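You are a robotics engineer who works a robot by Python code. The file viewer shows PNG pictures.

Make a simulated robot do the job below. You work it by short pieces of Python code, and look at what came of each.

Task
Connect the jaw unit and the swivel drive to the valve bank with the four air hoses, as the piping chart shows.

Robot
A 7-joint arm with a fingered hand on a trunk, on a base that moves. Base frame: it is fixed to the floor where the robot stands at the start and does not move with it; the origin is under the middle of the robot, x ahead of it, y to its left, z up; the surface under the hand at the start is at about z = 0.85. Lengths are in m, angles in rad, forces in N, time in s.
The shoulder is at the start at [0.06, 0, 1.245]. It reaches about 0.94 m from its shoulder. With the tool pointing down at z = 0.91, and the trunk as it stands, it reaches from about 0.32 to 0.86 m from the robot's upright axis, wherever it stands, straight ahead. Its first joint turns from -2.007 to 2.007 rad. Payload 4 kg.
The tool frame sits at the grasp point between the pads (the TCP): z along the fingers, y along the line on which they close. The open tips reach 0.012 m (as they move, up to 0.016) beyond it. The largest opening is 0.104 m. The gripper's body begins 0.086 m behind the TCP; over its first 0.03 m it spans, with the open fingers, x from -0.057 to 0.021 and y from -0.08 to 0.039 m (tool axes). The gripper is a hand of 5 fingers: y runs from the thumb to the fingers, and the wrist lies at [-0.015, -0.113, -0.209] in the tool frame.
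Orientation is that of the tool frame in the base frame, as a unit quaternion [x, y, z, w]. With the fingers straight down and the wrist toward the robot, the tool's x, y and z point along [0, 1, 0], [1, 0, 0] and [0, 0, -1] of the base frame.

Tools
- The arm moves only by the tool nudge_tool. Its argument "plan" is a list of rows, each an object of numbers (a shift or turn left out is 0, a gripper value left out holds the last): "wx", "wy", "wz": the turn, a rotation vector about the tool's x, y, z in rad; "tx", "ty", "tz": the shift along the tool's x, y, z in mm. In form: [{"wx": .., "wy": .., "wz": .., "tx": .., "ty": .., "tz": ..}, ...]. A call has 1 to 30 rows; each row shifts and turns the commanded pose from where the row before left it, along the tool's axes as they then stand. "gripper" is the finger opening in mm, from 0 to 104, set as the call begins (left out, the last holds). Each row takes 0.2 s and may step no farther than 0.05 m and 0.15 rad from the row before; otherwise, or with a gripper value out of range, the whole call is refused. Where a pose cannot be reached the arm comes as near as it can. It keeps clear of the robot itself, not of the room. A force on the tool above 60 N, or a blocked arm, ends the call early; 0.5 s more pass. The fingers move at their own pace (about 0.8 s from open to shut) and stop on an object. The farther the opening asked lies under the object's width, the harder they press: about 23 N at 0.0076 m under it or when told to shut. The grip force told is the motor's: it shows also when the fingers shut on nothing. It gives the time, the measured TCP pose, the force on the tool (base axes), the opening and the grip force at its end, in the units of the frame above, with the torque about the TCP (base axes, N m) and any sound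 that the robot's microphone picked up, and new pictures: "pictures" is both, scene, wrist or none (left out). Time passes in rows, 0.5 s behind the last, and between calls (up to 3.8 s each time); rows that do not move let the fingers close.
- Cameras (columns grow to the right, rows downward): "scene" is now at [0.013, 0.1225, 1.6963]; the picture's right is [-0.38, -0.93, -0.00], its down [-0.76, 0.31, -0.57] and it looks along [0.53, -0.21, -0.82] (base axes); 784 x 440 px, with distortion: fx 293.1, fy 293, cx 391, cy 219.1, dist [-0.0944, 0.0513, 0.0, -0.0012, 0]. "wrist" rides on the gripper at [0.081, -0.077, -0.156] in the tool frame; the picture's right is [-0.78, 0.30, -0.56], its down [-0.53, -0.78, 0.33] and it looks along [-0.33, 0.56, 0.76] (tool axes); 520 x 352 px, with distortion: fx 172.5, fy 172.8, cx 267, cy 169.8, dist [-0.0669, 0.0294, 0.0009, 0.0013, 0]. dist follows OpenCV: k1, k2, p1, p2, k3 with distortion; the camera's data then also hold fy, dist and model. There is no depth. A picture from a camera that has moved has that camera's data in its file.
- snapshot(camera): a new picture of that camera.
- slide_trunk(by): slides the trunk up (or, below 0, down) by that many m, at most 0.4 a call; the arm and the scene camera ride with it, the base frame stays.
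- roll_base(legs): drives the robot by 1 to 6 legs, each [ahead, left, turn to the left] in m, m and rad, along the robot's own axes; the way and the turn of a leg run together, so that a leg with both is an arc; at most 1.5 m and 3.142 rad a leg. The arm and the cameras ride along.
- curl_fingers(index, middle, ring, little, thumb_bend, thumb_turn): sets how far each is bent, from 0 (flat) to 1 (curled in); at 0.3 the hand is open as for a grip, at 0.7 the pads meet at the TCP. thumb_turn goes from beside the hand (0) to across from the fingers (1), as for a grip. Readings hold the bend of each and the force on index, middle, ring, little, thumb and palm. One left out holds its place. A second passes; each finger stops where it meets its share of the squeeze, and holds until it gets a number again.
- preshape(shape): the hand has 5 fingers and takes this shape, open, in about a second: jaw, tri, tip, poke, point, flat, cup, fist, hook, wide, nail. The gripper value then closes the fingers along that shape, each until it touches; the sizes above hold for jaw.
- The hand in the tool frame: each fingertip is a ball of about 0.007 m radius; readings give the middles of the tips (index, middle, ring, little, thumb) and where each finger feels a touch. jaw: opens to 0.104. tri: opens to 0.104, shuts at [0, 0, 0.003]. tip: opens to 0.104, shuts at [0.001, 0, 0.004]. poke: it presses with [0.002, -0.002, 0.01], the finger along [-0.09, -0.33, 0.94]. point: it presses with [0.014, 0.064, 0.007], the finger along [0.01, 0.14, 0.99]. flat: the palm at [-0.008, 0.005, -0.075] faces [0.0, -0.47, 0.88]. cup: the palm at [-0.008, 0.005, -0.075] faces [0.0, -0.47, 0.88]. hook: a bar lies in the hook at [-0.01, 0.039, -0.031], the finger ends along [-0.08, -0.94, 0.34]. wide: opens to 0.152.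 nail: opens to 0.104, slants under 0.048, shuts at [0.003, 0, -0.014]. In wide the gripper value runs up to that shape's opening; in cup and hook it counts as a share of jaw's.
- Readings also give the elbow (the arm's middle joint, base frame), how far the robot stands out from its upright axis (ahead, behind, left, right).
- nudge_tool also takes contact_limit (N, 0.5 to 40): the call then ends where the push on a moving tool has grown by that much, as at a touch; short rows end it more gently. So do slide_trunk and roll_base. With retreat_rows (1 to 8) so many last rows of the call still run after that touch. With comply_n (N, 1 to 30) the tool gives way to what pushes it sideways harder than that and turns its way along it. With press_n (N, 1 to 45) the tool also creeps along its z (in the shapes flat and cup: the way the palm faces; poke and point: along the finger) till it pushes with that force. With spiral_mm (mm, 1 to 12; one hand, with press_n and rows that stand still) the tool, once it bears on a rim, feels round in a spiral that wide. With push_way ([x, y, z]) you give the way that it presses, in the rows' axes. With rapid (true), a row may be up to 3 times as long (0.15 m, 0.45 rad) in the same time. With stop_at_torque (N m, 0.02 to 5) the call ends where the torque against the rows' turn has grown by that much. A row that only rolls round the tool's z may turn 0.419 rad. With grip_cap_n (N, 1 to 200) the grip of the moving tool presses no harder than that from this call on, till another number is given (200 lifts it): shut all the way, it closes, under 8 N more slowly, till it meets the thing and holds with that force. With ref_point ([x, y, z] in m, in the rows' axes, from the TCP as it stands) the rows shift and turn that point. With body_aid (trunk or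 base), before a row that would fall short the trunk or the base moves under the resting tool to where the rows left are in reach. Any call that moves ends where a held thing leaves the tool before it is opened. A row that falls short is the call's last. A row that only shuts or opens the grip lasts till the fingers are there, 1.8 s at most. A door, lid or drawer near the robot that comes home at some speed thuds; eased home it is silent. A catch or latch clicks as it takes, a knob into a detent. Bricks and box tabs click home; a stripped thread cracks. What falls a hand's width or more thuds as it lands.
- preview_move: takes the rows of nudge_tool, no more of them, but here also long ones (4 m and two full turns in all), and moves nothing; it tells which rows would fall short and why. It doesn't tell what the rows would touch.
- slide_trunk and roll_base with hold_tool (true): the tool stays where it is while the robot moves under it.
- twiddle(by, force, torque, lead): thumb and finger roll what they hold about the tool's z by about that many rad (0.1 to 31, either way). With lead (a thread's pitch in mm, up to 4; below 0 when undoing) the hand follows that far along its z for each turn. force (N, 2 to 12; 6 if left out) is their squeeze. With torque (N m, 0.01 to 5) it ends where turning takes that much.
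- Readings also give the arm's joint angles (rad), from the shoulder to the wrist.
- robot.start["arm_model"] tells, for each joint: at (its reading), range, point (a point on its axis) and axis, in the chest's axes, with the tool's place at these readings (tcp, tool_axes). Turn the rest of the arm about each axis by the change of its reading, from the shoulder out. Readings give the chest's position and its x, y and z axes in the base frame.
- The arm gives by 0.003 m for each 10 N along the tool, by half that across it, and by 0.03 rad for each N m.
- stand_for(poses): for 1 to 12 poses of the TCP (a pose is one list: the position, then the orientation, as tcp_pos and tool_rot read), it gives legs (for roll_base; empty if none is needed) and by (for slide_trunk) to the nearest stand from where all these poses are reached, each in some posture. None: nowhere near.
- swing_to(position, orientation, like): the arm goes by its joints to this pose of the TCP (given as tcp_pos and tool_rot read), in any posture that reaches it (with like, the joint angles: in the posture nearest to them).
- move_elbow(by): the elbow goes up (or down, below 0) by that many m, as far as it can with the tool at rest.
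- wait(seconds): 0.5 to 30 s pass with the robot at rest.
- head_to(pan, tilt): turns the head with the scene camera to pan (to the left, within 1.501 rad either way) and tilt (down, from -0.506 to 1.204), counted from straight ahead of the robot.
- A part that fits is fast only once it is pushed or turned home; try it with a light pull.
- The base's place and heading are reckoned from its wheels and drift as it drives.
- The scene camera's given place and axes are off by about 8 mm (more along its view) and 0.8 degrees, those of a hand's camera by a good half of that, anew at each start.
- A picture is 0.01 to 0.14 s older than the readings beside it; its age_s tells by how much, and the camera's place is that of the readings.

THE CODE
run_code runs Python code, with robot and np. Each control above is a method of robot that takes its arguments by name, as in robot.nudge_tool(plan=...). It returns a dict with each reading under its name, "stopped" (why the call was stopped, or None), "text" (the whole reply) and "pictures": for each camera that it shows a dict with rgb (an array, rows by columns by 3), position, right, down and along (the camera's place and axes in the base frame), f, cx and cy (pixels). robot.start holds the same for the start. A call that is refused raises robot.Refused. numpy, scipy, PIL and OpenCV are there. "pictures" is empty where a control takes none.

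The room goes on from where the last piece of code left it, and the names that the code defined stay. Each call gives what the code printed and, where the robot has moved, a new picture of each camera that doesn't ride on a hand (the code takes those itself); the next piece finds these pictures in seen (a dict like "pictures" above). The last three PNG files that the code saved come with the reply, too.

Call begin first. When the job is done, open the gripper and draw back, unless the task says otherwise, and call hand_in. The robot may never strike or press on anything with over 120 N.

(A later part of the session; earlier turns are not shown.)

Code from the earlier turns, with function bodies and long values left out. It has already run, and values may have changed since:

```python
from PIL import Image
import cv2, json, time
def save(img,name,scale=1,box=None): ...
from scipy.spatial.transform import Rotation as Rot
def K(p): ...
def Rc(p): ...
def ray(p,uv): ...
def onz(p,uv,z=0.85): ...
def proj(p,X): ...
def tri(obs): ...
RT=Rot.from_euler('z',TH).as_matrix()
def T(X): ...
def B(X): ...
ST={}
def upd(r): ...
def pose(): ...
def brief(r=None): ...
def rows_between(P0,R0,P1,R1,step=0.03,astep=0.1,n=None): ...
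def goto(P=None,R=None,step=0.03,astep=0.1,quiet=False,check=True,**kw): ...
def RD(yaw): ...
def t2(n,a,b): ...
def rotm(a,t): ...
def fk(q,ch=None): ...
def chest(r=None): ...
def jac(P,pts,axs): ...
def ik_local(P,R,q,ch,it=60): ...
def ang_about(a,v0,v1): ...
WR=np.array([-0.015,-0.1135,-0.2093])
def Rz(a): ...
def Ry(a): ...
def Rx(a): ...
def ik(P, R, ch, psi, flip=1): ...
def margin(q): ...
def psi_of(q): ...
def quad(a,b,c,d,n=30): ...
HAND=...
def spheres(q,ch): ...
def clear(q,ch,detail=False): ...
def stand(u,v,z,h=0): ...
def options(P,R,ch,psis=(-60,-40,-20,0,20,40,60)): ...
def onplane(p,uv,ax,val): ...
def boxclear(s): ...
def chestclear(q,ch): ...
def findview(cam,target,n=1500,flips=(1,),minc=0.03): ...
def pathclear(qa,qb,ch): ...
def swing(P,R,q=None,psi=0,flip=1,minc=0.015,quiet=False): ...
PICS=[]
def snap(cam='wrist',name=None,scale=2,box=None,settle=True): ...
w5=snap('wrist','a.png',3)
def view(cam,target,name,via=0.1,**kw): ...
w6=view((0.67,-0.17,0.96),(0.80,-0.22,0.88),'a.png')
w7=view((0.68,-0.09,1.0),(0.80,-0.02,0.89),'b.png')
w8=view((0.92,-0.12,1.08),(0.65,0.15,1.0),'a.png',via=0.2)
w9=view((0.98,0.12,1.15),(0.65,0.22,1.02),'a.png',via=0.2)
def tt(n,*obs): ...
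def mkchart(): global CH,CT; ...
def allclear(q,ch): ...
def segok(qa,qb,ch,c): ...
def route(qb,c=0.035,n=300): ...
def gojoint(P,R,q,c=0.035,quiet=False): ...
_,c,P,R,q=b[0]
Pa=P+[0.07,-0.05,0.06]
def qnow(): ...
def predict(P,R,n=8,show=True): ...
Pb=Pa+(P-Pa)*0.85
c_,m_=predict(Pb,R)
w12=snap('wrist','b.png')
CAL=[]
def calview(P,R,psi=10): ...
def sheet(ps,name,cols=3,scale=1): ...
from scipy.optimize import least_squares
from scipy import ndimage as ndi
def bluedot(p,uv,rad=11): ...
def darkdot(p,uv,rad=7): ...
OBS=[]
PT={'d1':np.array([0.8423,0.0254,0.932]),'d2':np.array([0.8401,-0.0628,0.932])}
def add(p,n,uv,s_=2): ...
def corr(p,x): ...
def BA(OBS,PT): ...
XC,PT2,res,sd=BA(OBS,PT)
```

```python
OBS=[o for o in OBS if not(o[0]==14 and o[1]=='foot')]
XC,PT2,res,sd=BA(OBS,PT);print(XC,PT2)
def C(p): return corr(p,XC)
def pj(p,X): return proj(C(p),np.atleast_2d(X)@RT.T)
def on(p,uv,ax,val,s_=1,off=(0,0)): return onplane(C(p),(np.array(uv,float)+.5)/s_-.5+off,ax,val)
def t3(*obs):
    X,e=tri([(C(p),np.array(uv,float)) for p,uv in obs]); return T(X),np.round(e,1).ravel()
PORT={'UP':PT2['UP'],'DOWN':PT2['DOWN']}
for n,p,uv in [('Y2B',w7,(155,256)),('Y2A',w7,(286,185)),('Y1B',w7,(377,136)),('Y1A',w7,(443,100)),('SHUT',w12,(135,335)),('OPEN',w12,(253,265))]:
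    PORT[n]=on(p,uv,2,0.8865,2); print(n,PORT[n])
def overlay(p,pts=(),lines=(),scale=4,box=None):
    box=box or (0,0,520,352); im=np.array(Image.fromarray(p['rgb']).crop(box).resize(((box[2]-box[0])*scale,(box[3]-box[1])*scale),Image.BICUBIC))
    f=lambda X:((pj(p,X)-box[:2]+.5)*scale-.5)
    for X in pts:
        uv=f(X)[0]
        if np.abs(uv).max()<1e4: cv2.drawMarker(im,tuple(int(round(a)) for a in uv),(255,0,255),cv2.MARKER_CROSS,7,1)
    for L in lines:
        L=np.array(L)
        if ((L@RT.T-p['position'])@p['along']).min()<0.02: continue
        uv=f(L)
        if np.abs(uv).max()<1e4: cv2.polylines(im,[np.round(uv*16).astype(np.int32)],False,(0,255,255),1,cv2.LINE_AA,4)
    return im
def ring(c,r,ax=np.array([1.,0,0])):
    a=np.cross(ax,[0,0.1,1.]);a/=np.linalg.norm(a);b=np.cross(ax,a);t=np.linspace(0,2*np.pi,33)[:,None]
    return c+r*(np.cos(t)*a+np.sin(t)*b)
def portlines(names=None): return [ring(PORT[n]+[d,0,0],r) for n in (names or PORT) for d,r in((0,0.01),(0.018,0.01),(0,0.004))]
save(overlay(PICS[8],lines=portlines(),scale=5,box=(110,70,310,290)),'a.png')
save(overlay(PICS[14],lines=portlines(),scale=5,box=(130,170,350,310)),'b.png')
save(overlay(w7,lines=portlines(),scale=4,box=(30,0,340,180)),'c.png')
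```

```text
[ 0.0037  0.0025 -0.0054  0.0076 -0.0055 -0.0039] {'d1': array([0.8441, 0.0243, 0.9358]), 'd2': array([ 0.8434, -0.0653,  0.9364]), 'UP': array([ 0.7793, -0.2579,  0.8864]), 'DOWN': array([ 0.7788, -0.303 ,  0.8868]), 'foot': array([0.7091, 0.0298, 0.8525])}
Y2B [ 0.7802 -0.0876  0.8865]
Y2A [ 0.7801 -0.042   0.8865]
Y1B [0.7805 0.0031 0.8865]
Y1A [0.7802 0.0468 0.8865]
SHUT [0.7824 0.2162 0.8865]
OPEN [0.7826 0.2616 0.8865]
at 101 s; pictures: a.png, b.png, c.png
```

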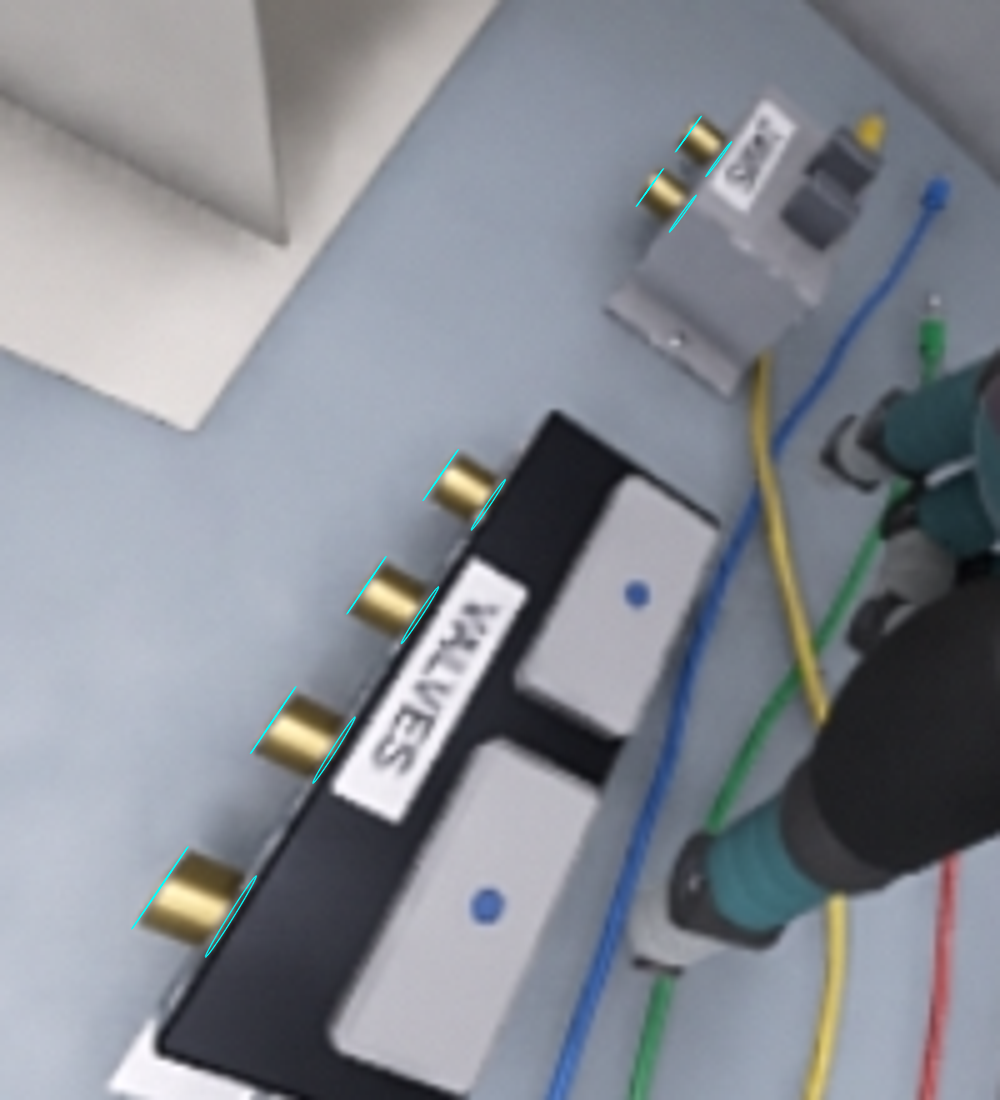

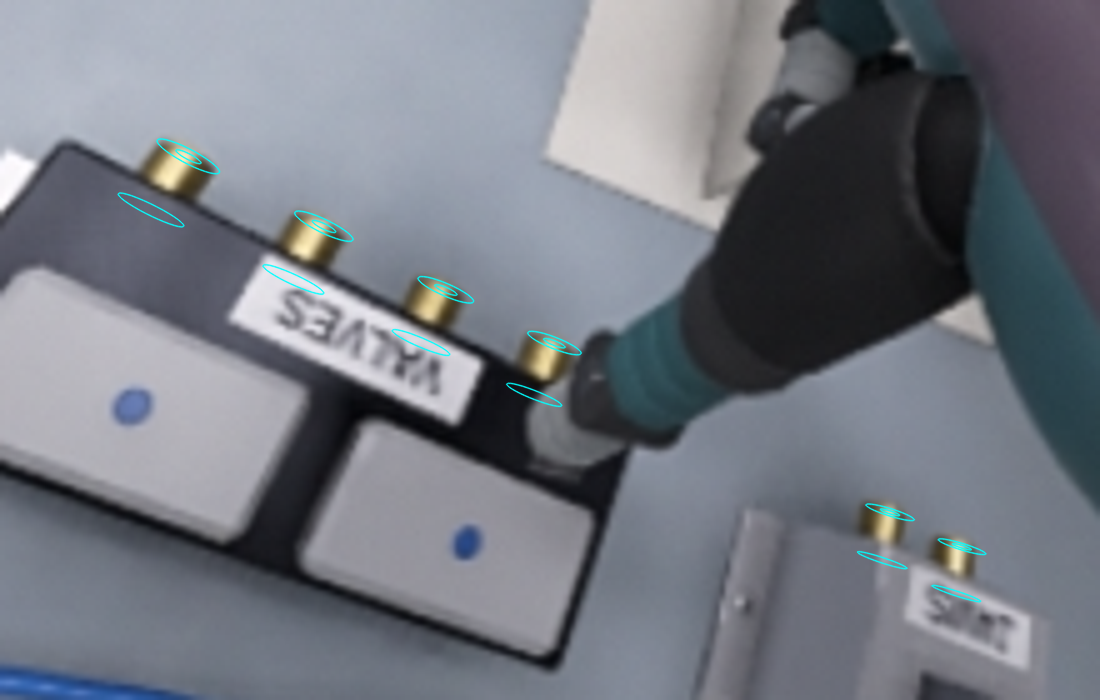

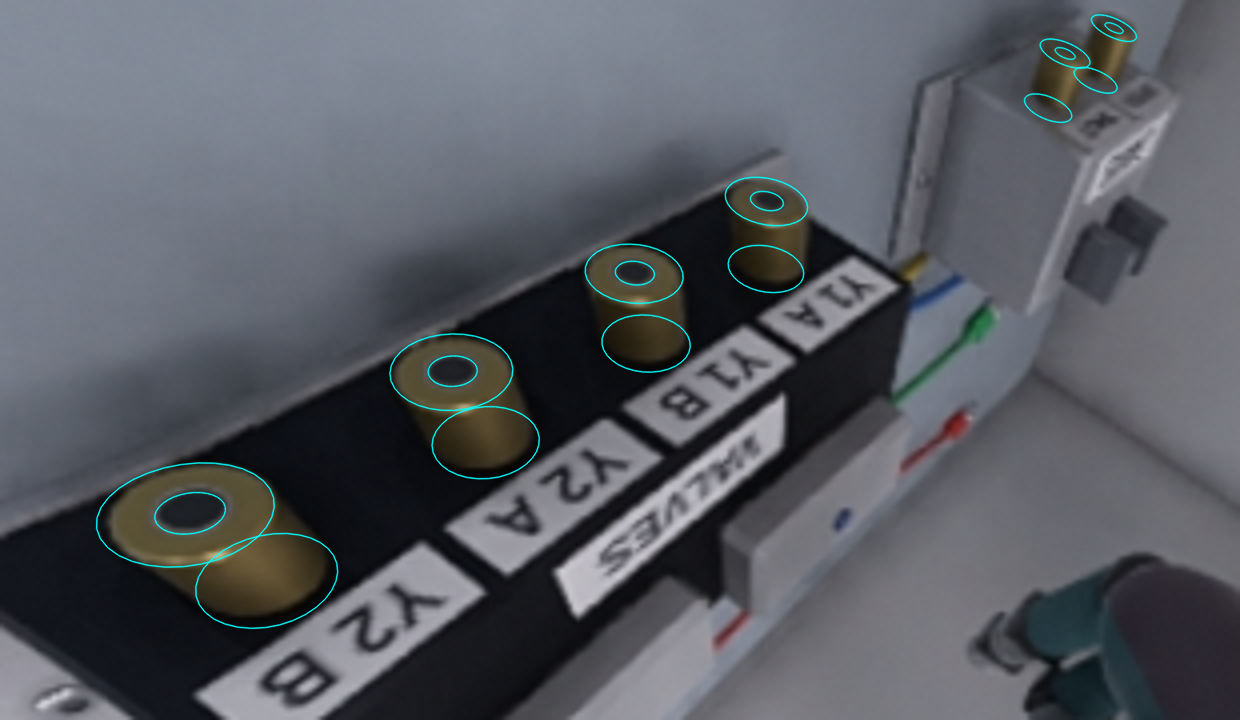

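```python
def RG(yaw,pitch=0,roll=0):
    # plug axis at yaw; pitch>0 leans the wrist toward the plug's tip; roll>0 leans the wrist toward the fingers' side (more upright)
    return RD(yaw)@Rx(np.radians(roll))@Ry(np.radians(-pitch))
print(RG(0,20,0)@WR, RG(0,0,20)@WR)
def bestq(P,R,ch,flips=(1,-1),psis=range(-40,61,10),mm=0.1):
    out=[]
    for fl in flips:
        b=None
        for ps in psis:
            q=ik(np.array(P),R,ch,np.radians(ps),fl)
            if q is None or margin(q)<mm: continue
            c=clear(q,ch)
            sc=min(c,0.08)-abs(ps)*2e-5
            if b is None or sc>b[0]: b=(sc,c,ps,q)
        out.append(b)
    return out
for st in [chest(),stand(0.40,0.06,1.405)]:
    print('stand',st[0])
    for n in ['OPEN','SHUT','Y1A','Y1B','Y2A','Y2B']:
        line=n+': '
        for pit in (0,10,20):
            for ro in (0,20):
                b=bestq(PORT[n]+[-0.052,0,0],RG(0,pit,ro),st,flips=(-1,))[0]
                line+=' p%d r%d %s |'%(pit,ro,'none' if b is None else '%.3f(%d)'%(b[1],b[2]))
        print(line)
```

```text
[0.0575 0.1135 0.2018] [-0.015   0.0351  0.2355]
stand [ 0.3785 -0.0482  1.4056]
OPEN:  p0 r0 0.030(60) | p0 r20 0.031(60) | p10 r0 0.049(50) | p10 r20 0.057(60) | p20 r0 0.060(40) | p20 r20 0.078(50) |
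SHUT:  p0 r0 0.032(60) | p0 r20 0.028(60) | p10 r0 0.053(50) | p10 r20 0.054(50) | p20 r0 0.069(40) | p20 r20 0.064(20) |
Y1A:  p0 r0 0.004(0) | p0 r20 0.006(20) | p10 r0 0.023(0) | p10 r20 0.034(20) | p20 r0 0.041(0) | p20 r20 0.056(0) |
Y1B:  p0 r0 0.015(30) | p0 r20 0.010(60) | p10 r0 0.040(30) | p10 r20 0.036(60) | p20 r0 0.059(0) | p20 r20 0.061(60) |
Y2A:  p0 r0 0.013(60) | p0 r20 0.020(20) | p10 r0 0.035(20) | p10 r20 0.050(40) | p20 r0 0.060(20) | p20 r20 0.078(60) |
Y2B:  p0 r0 0.025(60) | p0 r20 0.048(10) | p10 r0 0.050(60) | p10 r20 0.072(20) | p20 r0 0.073(60) | p20 r20 0.082(0) |
stand [0.4   0.06  1.405]
OPEN:  p0 r0 0.052(60) | p0 r20 0.041(60) | p10 r0 0.076(50) | p10 r20 0.068(50) | p20 r0 0.083(10) | p20 r20 0.088(10) |
SHUT:  p0 r0 0.049(60) | p0 r20 0.035(40) | p10 r0 0.073(50) | p10 r20 0.058(10) | p20 r0 0.085(10) | p20 r20 0.064(10) |
Y1A:  p0 r0 0.004(0) | p0 r20 0.012(0) | p10 r0 0.023(0) | p10 r20 0.041(0) | p20 r0 0.041(0) | p20 r20 0.056(0) |
Y1B:  p0 r0 0.017(0) | p0 r20 0.009(-20) | p10 r0 0.041(0) | p10 r20 0.037(-20) | p20 r0 0.059(0) | p20 r20 0.065(-10) |
Y2A:  p0 r0 0.019(-10) | p0 r20 0.020(20) | p10 r0 0.045(-10) | p10 r20 0.046(60) | p20 r0 0.071(-10) | p20 r20 0.067(40) |
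Y2B:  p0 r0 0.017(40) | p0 r20 0.048(0) | p10 r0 0.041(-30) | p10 r20 0.072(30) | p20 r0 0.067(-20) | p20 r20 0.082(0) |
at 101 s; pictures: none, as the robot has not moved
```

```python
import datetime; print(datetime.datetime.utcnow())
w20=view((0.985,-0.19,0.975),(1.027,-0.21,0.857),'a.png',via=0.15,n=3000,flips=(1,-1),minc=0.03) if False else None
def view(cam,target,name,**kw):
    b=findview(cam,target,**kw); assert b,'no view'
    _,c,P,R,q=b[0]; gojoint(P,R,q,quiet=True); p=snap(); print(p['id'],p['P'],qnow(),round(c,3)); return p
def crop(p,X,half=40,scale=8,**kw):
    uv=pj(p,X)[0]; x,y=np.round(uv).astype(int); box=(x-half,y-half,x+half,y+half)
    return overlay(p,scale=scale,box=box,**kw),box
tg=(0.971,-0.355,0.857)
g1=view((0.93,-0.37,0.965),tg,None,n=3000,flips=(1,-1))
g2=view((0.98,-0.42,0.975),tg,None,n=3000,flips=(1,-1))
ims=[crop(p,tg,60,6) for p in (g1,g2)]; print([b for _,b in ims]); sheet([i for i,_ in ims],'a.png',2)
```

```text
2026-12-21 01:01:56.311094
16 [ 1.075 -0.266  0.894] [ 0.628  1.782  0.276  0.654 -2.41  -0.705 -0.606] 0.033
Traceback (most recent call last):
  File "code27", line 12, in <module>
    g2=view((0.98,-0.42,0.975),tg,None,n=3000,flips=(1,-1))
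  File "code27", line 5, in view
    b=findview(cam,target,**kw); assert b,'no view'
                                        ^
AssertionError: no view
at 109 s; pictures: scene
```

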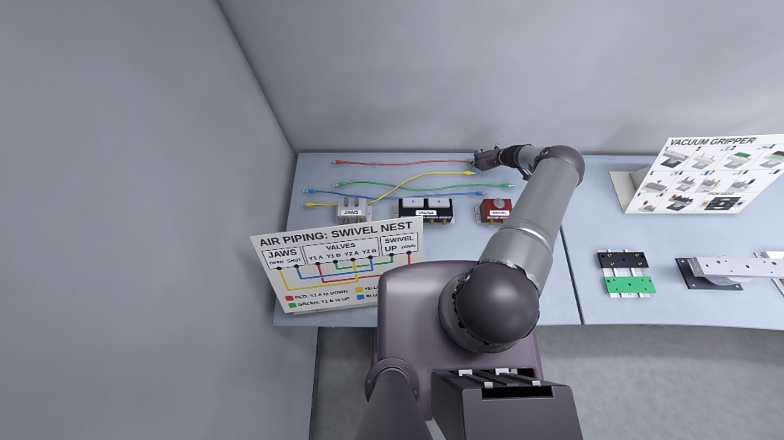

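```python
P_,R_=pose(); print(P_+np.array(ST['r']['fingertips'])@R_.T); brief()
HAND0=HAND.copy()
def sethand():
    global HAND
    f=np.array(ST['r']['fingertips']); ex=[np.r_[t,0.01] for t in f]
    ex+= [np.r_[(f[0]+[0.005,0.03,-0.06])/2+[0,0.008,0],0.013],np.r_[(f[4]+[0,-0.04,-0.07])/2+[0,-0.005,0],0.015]]
    HAND=np.vstack([HAND0[:8],ex])
sethand(); print(allclear(qnow(),chest()))
im,box=crop(g1,tg,60,8); print(box); save(im,'a.png'); save(g1['rgb'],'b.png',2)
```

```text
[[ 1.0588 -0.2216  0.8608]
 [ 1.0401 -0.262   0.9267]
 [ 1.0412 -0.254   0.9435]
 [ 1.0404 -0.2465  0.9546]
 [ 1.0946 -0.3131  0.9261]]
t 109.0 P [ 1.075 -0.266  0.894] x [-0.43 -0.63 -0.65] z [ 0.85 -0.04 -0.52] F [-0.6 -0.7  0.6] w 0.1042 g 0.0 stop None
   q [0.628, 1.782, 0.276, 0.654, -2.41, -0.705, -0.606] elbow [ 0.714 -0.249  1.338] ff [0.0, 0.0, 0.1, 0.0, 0.0, 0.1] {'mean force': [0.23, -0.07, 0.34]}
0.0006751101513192779
(np.int64(86), np.int64(37), np.int64(206), np.int64(157))
at 109 s; pictures: a.png, b.png
```

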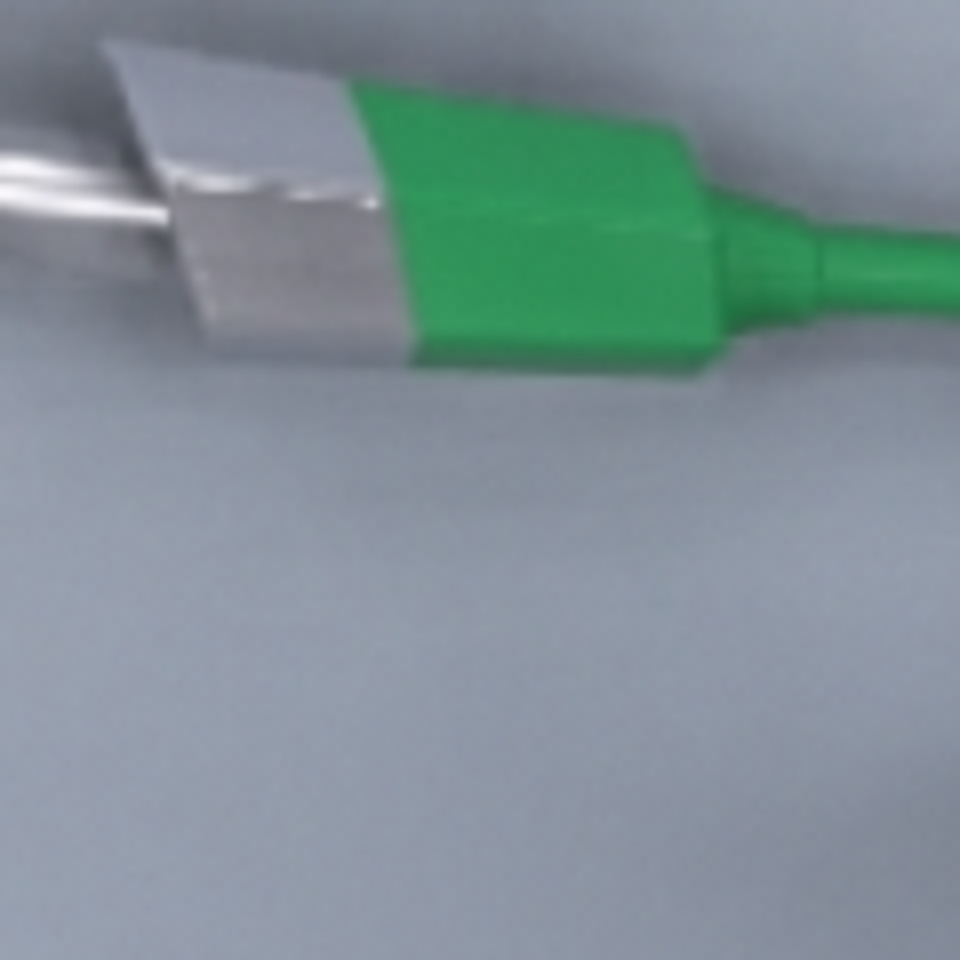

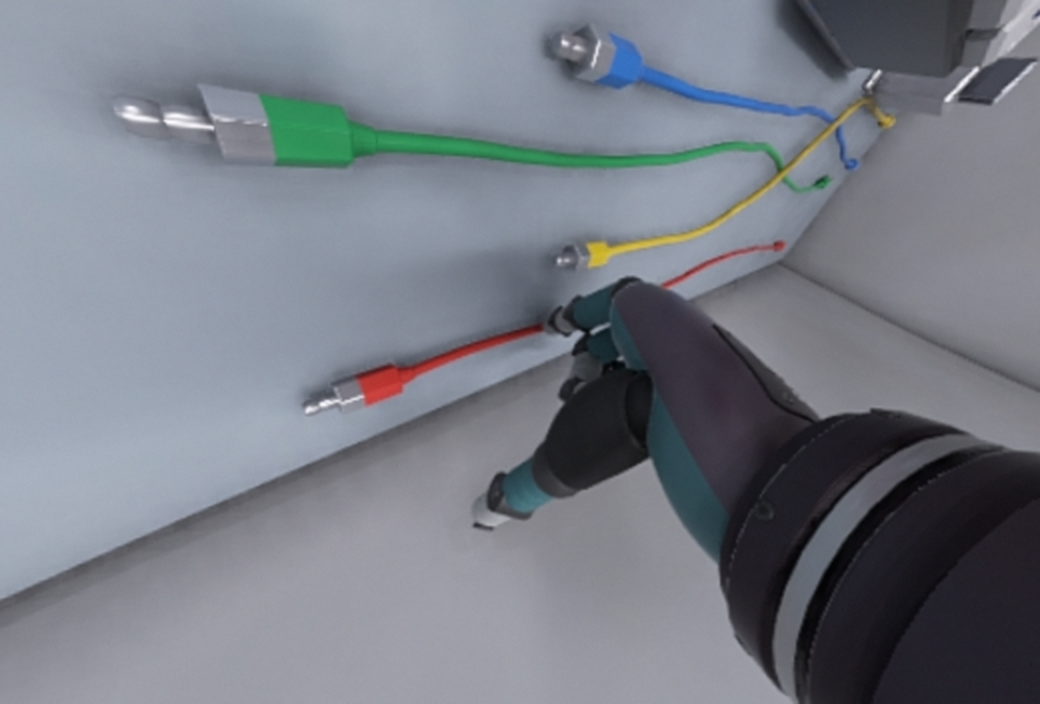

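```python
P_,R_=pose(); goto(P_+[-0.02,0,0.04],step=0.015); g2=snap()
goto(P_+[-0.05,-0.06,0.05],step=0.015); g3=snap()
save(g1['rgb'],'a.png',8,(45,25,205,105))
print(pj(g2,tg),pj(g3,tg))
for n,p in (('b.png',g2),('c.png',g3)):
    im,box=crop(p,(0.971,-0.362,0.857),60,8); print(box); save(im,n)
```

```text
t 110.1 P [ 1.0543 -0.2646  0.9338] x [-0.43 -0.63 -0.65] z [ 0.85 -0.05 -0.52] F [-0.6  0.4 -0.1] w 0.1042 g 0.0 stop None
   q [0.689, 1.62, 0.298, 0.916, -2.374, -0.63, -0.688] elbow [ 0.709 -0.268  1.39 ] ff [0.0, 0.0, 0.1, 0.1, 0.0, 0.0] {"joints allow a turn about the tool's z of": [1.047, -2.094]}
t 112.0 P [ 1.0253 -0.3282  0.9447] x [-0.43 -0.63 -0.65] z [ 0.85 -0.04 -0.52] F [-0.7  1.3  0.2] w 0.1042 g 0.1 stop None
   q [0.789, 1.621, 0.267, 0.867, -2.423, -0.742, -0.702] elbow [ 0.683 -0.298  1.395] ff [0.0, 0.0, 0.1, 0.0, 0.0, 0.0] {"joints allow a turn about the tool's z of": [1.222, -2.443]}
[[133.3514 103.3046]] [[206.186  122.0948]]
(np.int64(62), np.int64(44), np.int64(182), np.int64(164))
(np.int64(140), np.int64(63), np.int64(260), np.int64(183))
at 112 s; pictures: scene, a.png, b.png, c.png
```

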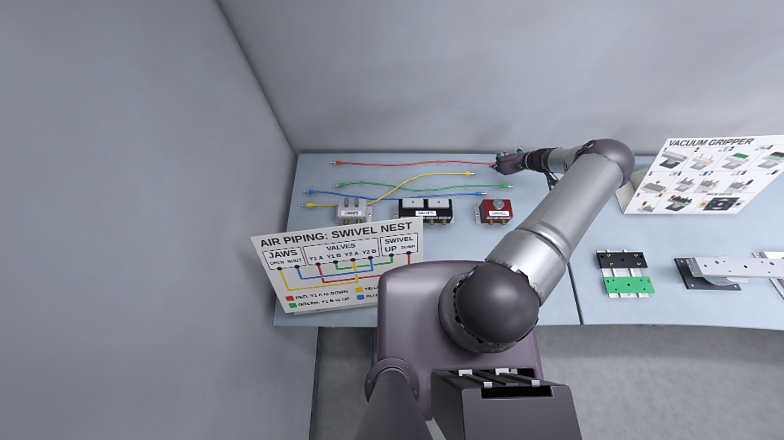

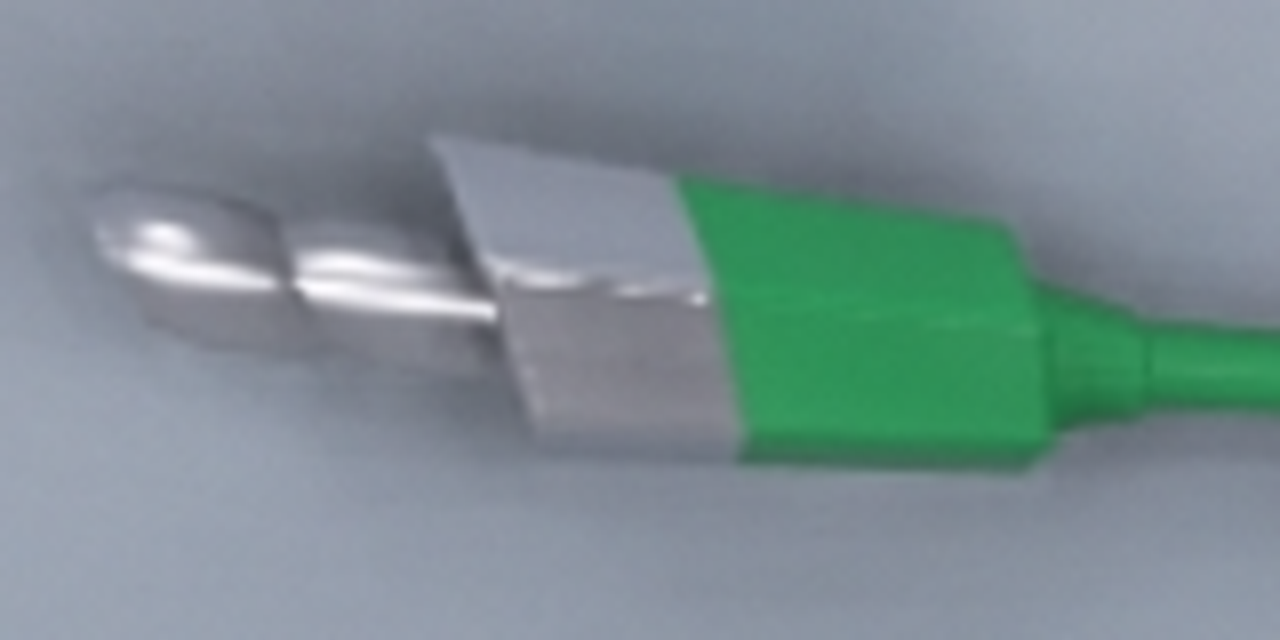

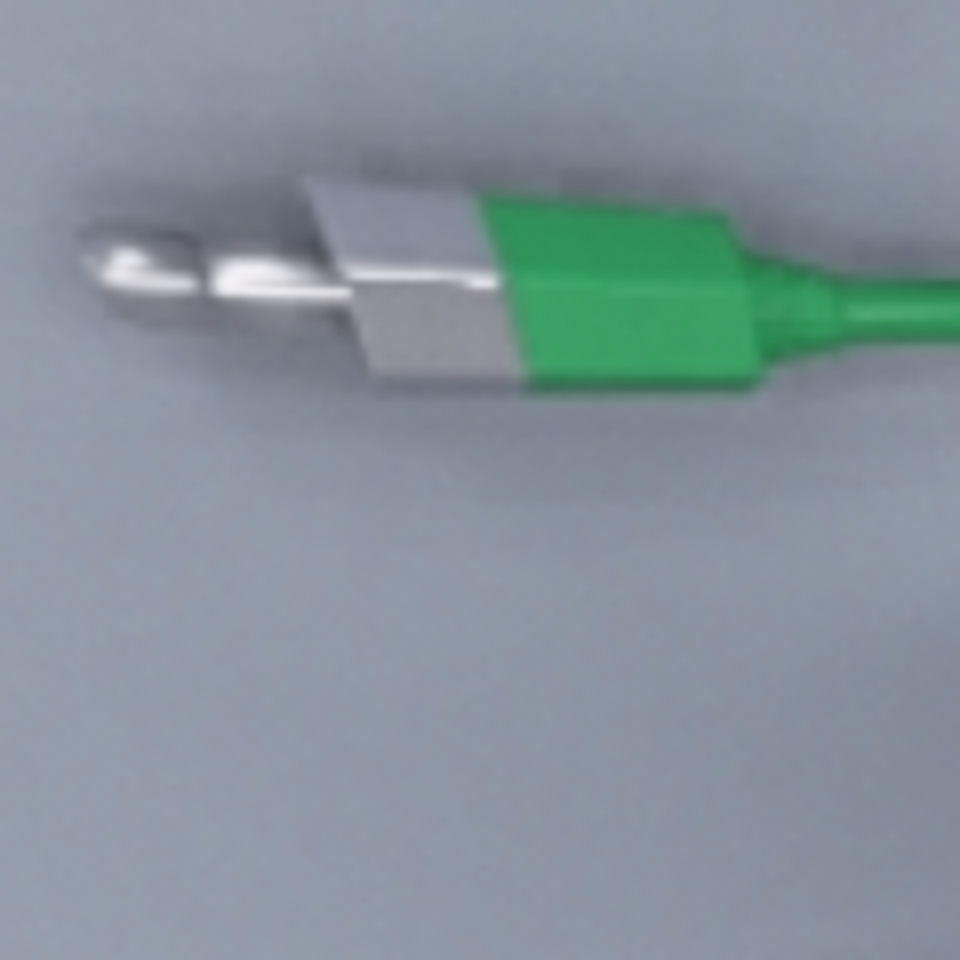

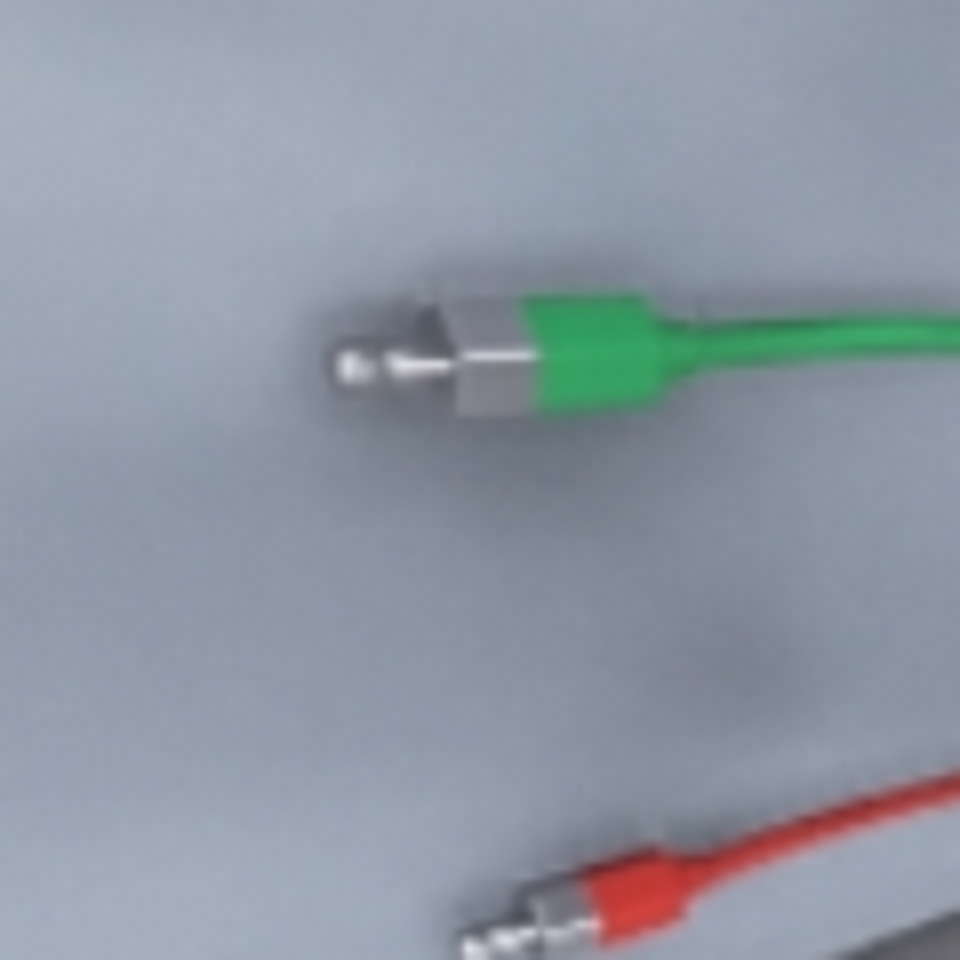

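```python
def px(uv,s_,off): return (np.array(uv,float)+.5)/s_-.5+np.array(off)
A_=lambda uv:(g1,px(uv,8,(45,25)));B_=lambda uv:(g2,px(uv,8,(62,44)));C_=lambda uv:(g3,px(uv,8,(140,63)))
F={}
for n,o in dict(side_front=[A_((428,132)),B_((302,176)),C_((432,303))],side_mid=[A_((675,174)),B_((472,193)),C_((520,298))],side_rear=[A_((1003,222)),B_((724,213)),C_((645,297))],
  top_front=[A_((490,270)),B_((348,272)),C_((459,355))],top_mid=[A_((715,295)),B_((503,278)),C_((538,355))],top_rear=[A_((1040,328)),B_((752,290))],
  top2_front=[A_((535,425)),B_((372,378)),C_((457,413))],top2_mid=[A_((745,430)),B_((528,380)),C_((537,411))],
  tip=[A_((88,215)),B_((80,255)),C_((328,368))],boot=[A_((1148,365)),B_((838,310)),C_((698,345))]).items():
    F[n],e=t3(*o); print(n,F[n],e)
```

```text
side_front [ 0.9479 -0.3672  0.8532] [ 1.8  0.7 -1.2 -0.9 -0.1  0.3]
side_mid [ 0.9473 -0.3569  0.8554] [ 1.2 -0.2 -0.5 -1.1 -0.3  0.8]
side_rear [ 0.9478 -0.339   0.8552] [ 1.   0.1 -0.4 -0.8 -0.3  0.5]
top_front [ 0.9524 -0.3667  0.8598] [ 2.2 -0.  -1.3 -1.2 -0.2  0.8]
top_mid [ 0.9521 -0.3571  0.8615] [ 1.4 -0.2 -0.7 -0.7 -0.2  0.5]
top_rear [ 0.9539 -0.3381  0.8571] [ 0.4  0.5 -0.3 -0.4]
top2_front [ 0.96   -0.3672  0.8603] [ 1.3 -0.3 -0.8 -1.3 -0.2  1. ]
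top2_mid [ 0.9596 -0.3572  0.8621] [ 1.2  0.3 -0.7 -1.2 -0.2  0.6]
tip [ 0.954  -0.3808  0.8556] [ 2.6  1.7 -1.8 -1.   0.1 -0. ]
boot [ 0.9559 -0.3298  0.8547] [ 0.3 -0.6  0.3 -0.9 -0.4  0.9]
at 112 s; pictures: none, as the robot has not moved
```

```python
r=upd(robot.nudge_tool(plan=[{}]*3,gripper=36)); print(r['fingertips'],r['gripper_width']); sethand()
ch=chest()
def show(P,R,ch,**kw):
    s=''
    for b in bestq(P,R,ch,**kw):
        s+=' none |' if b is None else ' c%.3f psi%d %s %s box%.3f|'%(b[1],b[2],b[3].round(1),clear(b[3],ch,True)[1::2],boxclear(spheres(b[3],ch)[:32]))
    return s
for dz in (0,-0.1):
    c2=(ch[0]+[0,0,dz],ch[1]); print('dz',dz)
    for n,P,R in [('yl-20',(0.865,0.41,0.861),RG(90,-20)),('yl+12',(0.88,0.335,0.861),RG(90,12)),('bl-20',(0.93,0.415,0.861),RG(90,-20)),('bl+12',(0.93,0.33,0.861),RG(90,12)),('gl',(0.958,0.30,0.861),RG(105,15)),('rl',(1.065,0.32,0.861),RG(90,15)),('yrB',(1.015,-0.2,0.861),RG(90,0)),('brA',(0.92,-0.24,0.861),RG(-90,15)),('grA',(0.956,-0.35,0.861),RG(-90,15))]:
        print(n,show(P,R,c2))
```

```text
[[0.0017, 0.0255, 0.0038], [-0.009, -0.0046, -0.0469], [-0.0251, -0.007, -0.055], [-0.0364, -0.0079, -0.0607], [-0.0002, -0.0259, 0.0029]] 0.0355
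dz 0
yl-20  c0.041 psi50 [-0.5  1.8  0.7  1.  -2.5  0.7  2.6] (15, 24) box0.000| c0.041 psi50 [-0.5  1.8  0.7  1.   0.6 -0.7 -0.6] (15, 24) box0.000|
yl+12  c0.032 psi20 [-0.7  1.7  0.3  0.9 -1.6  0.8  1.9] (16, 24) box-0.021| c0.032 psi20 [-0.7  1.7  0.3  0.9  1.6 -0.8 -1.2] (16, 24) box-0.020|
bl-20  c0.040 psi0 [-0.8  1.8  0.   0.8 -2.   0.3  2.8] (15, 24) box0.007| c0.040 psi0 [-0.8  1.8  0.   0.8  1.2 -0.3 -0.3] (15, 24) box0.007|
bl+12  c0.037 psi0 [-0.8  1.8  0.   0.7 -1.1  0.7  1.7] (15, 24) box-0.007| c0.037 psi0 [-0.8  1.8  0.   0.7  2.  -0.7 -1.4] (15, 24) box-0.007|
gl  c0.076 psi30 [-0.5  1.8  0.4  0.8 -1.9  0.7  1.7] (15, 24) box0.004| c0.076 psi30 [-0.5  1.8  0.4  0.8  1.2 -0.7 -1.5] (15, 24) box0.004|
rl  none | none |
yrB  c0.071 psi0 [ 0.3  1.6  0.   1.1  2.3  0.3 -2.6] (6, 37) box0.033| c0.071 psi0 [ 0.3  1.6  0.   1.1 -0.8 -0.3  0.5] (6, 37) box0.033|
brA  none | none |
grA  none | none |
dz -0.1
yl-20  c0.045 psi40 [-0.5  1.5  0.6  1.3 -2.3  0.7  2.6] (16, 24) box0.000| c0.045 psi40 [-0.5  1.5  0.6  1.3  0.8 -0.7 -0.5] (16, 24) box0.000|
yl+12  c0.032 psi10 [-0.8  1.4  0.2  1.2 -1.4  0.8  1.9] (16, 24) box-0.021| c0.031 psi10 [-0.8  1.4  0.2  1.2  1.7 -0.8 -1.2] (16, 24) box-0.020|
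bl-20  c0.040 psi0 [-0.8  1.5 -0.   1.1 -2.   0.3  2.9] (15, 24) box0.007| c0.040 psi0 [-0.8  1.5 -0.   1.1  1.1 -0.3 -0.3] (15, 24) box0.007|
bl+12  c0.037 psi0 [-0.8  1.5 -0.   1.  -1.2  0.6  1.7] (15, 24) box-0.007| c0.036 psi0 [-0.8  1.5 -0.   1.   2.  -0.6 -1.4] (15, 24) box-0.007|
gl  c0.079 psi30 [-0.5  1.5  0.5  1.1 -1.9  0.8  1.7] (7, 24) box0.004| c0.079 psi30 [-0.5  1.5  0.5  1.1  1.3 -0.8 -1.5] (7, 24) box0.004|
rl  none | none |
yrB  c0.071 psi0 [ 0.3  1.4 -0.   1.3  2.3  0.3 -2.6] (5, 37) box0.033| c0.071 psi0 [ 0.3  1.4 -0.   1.3 -0.9 -0.3  0.6] (5, 37) box0.033|
brA  c0.053 psi0 [ 0.4  1.7  0.   0.4 -0.   1.7  2.7] (6, 23) box0.004| c0.053 psi30 [ 0.5  1.7  0.5  0.4  2.6 -1.7 -0.3] (5, 23) box0.004|
grA  none | none |
at 115 s; pictures: scene
```

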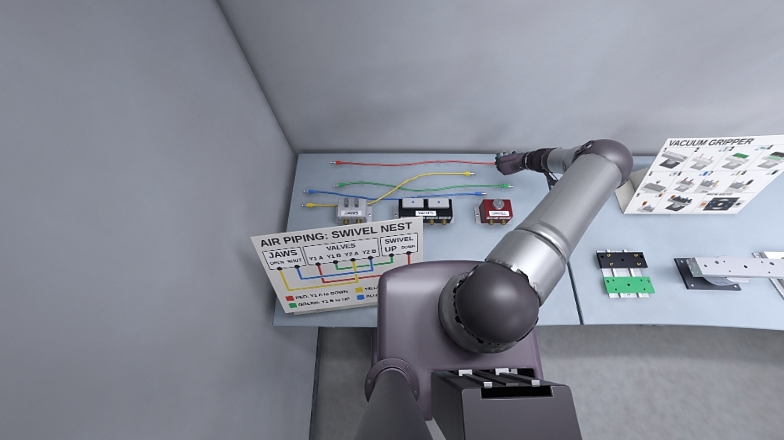

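```python
from scipy.optimize import minimize
ZT=0.85; AFH=0.007
def plugR(yaw,pitch=0,roll=0): return Rz(np.radians(yaw))@Ry(np.radians(-pitch))@Rx(np.radians(roll))
def hexa(x,r=AFH/np.cos(np.pi/6),n=6): t=np.arange(n)*2*np.pi/n; return np.stack([np.full(n,x),r*np.cos(t),r*np.sin(t)],1)
# plug frame: origin in the middle of the 28 mm body, x to the tip
XF,XM,XR,XTIP,XB=0.014,0.004,-0.014,0.029,-0.022
def pluglines(c,Rp):
    L=[]
    for x in (XF,XM,XR): h=hexa(x); L.append(np.vstack([h,h[:1]]))
    for a,b in zip(hexa(XF),hexa(XR)): L.append(np.array([a,b]))
    L.append(np.array([[XF,0,0],[XTIP,0,0]])); h=hexa(XTIP-0.003,0.003,12); L.append(np.vstack([h,h[:1]]))
    h=hexa(XB,0.003,12); L.append(np.vstack([h,h[:1]]))
    return [c+l@Rp.T for l in L]
def colormask(rgb,col):
    f=rgb.astype(float)+3; r,g,b=f[...,0],f[...,1],f[...,2]; s=r+g+b
    if col=='yellow': v=(np.minimum(r,g)-b)/s; lo,hi=-0.02,0.22
    if col=='red': v=(r-np.maximum(g,b))/s; lo,hi=-0.03,0.33
    if col=='green': v=(g-np.maximum(r,b))/s; lo,hi=-0.02,0.17
    if col=='blue': v=(b-r)/s; lo,hi=0.08,0.36
    return np.clip((v-lo)/(hi-lo),0,1)
def render(pc,c,Rp,box,ss=4):
    im=np.zeros(((box[3]-box[1])*ss,(box[2]-box[0])*ss),np.uint8)
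    for part in (np.vstack([hexa(XM),hexa(XR)]),np.vstack([hexa(XR,0.0047,10),hexa(XB,0.003,10)]),np.vstack([hexa(XB,0.0025,10),hexa(XB-0.008,0.0025,10)])):
        uv=(proj(pc,(c+part@Rp.T)@RT.T)-box[:2]+.5)*ss-.5
        cv2.fillConvexPoly(im,cv2.convexHull(np.round(uv*16).astype(np.int32)),255,cv2.LINE_8,4)
    return cv2.GaussianBlur(cv2.resize(im,None,fx=1/ss,fy=1/ss,interpolation=cv2.INTER_AREA).astype(float)/255,(0,0),0.7)
def fitplug(ps,col,c0,yaw0,rad=0.02,z=None,yr=40,name='a.png',half=36):
    z=ZT+AFH if z is None else z; c0=np.array([c0[0],c0[1],z]); D=[]
    for p in ps:
        x,y=np.round(pj(p,c0)[0]).astype(int); box=(max(0,x-half-10),max(0,y-half-10),min(520,x+half+10),min(352,y+half+10))
        D.append((C(p),box,colormask(p['rgb'],col)[box[1]:box[3],box[0]:box[2]]))
    def cost(x,ss=4):
        c=np.array([x[0],x[1],z]);Rp=plugR(x[2]);e=0
        for pc,box,m in D:
            r=render(pc,c,Rp,box,ss); e+=(r*r-2*r*m).sum()
        return e
    cand=[(cost((c0[0]+a,c0[1]+b,yaw0+y),1),(c0[0]+a,c0[1]+b,yaw0+y)) for a in np.arange(-rad,rad+1e-6,0.004) for b in np.arange(-rad,rad+1e-6,0.004) for y in np.arange(-yr,yr+1,20)]
    x=np.array(min(cand)[1]); sc=np.array([0.001,0.001,3])
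    s=minimize(lambda y:cost(x+y*sc),np.zeros(3),method='Nelder-Mead',options=dict(initial_simplex=np.vstack([np.zeros(3),2*np.eye(3)]),xatol=0.05,fatol=0.05))
    x=x+s.x*sc;c=np.array([x[0],x[1],z])
    if name: sheet([crop(p,c,half,7,lines=pluglines(c,plugR(x[2])))[0] for p in ps],name,len(ps))
    print(col,'fit',c,'yaw %.1f'%x[2],'cost %.0f'%s.fun); return c,x[2]
c,y=fitplug([g1],'green',(0.956,-0.353),-90,0.008,name='b.png',half=60)
c,y=fitplug([g2,g3],'green',(0.956,-0.353),-90,0.008,name='c.png',half=50)
Pq=np.array([1.0,-0.2,0.93]);Rq=RG(90,0)
q=ik(Pq,Rq,chest(),np.radians(20),-1);print(q,allclear(q,chest()))
gojoint(Pq,Rq,q); y1=snap()
c,y=fitplug([y1],'yellow',(1.015,-0.205),-90)
```

```text
green fit [ 0.9553 -0.3523  0.857 ] yaw -90.6 cost -1440
green fit [ 0.9553 -0.3516  0.857 ] yaw -90.4 cost -1001
[ 0.5738  1.4532  0.304   1.3354 -0.2709 -0.1976 -0.3346] 0.06655684316503531
swing to [ 0.57  1.45  0.3   1.34 -0.27 -0.2  -0.33] clear chart/wall, table, chest [0.037 0.041 0.055]
t 119.4 P [ 1.0011 -0.2003  0.9346] x [-0.  1. -0.] z [-0. -0. -1.] F [ 0.9 -0.4 -0.6] w 0.0355 g 0.0 stop None
   q [0.576, 1.429, 0.307, 1.353, -0.251, -0.188, -0.351] elbow [ 0.729 -0.239  1.46 ] ff [0.0, 0.0, 0.0, 0.1, 0.0, 0.0] {}
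yellow fit [ 1.0099 -0.206   0.857 ] yaw -91.5 cost -165
at 120 s; pictures: scene, b.png, c.png, a.png
```

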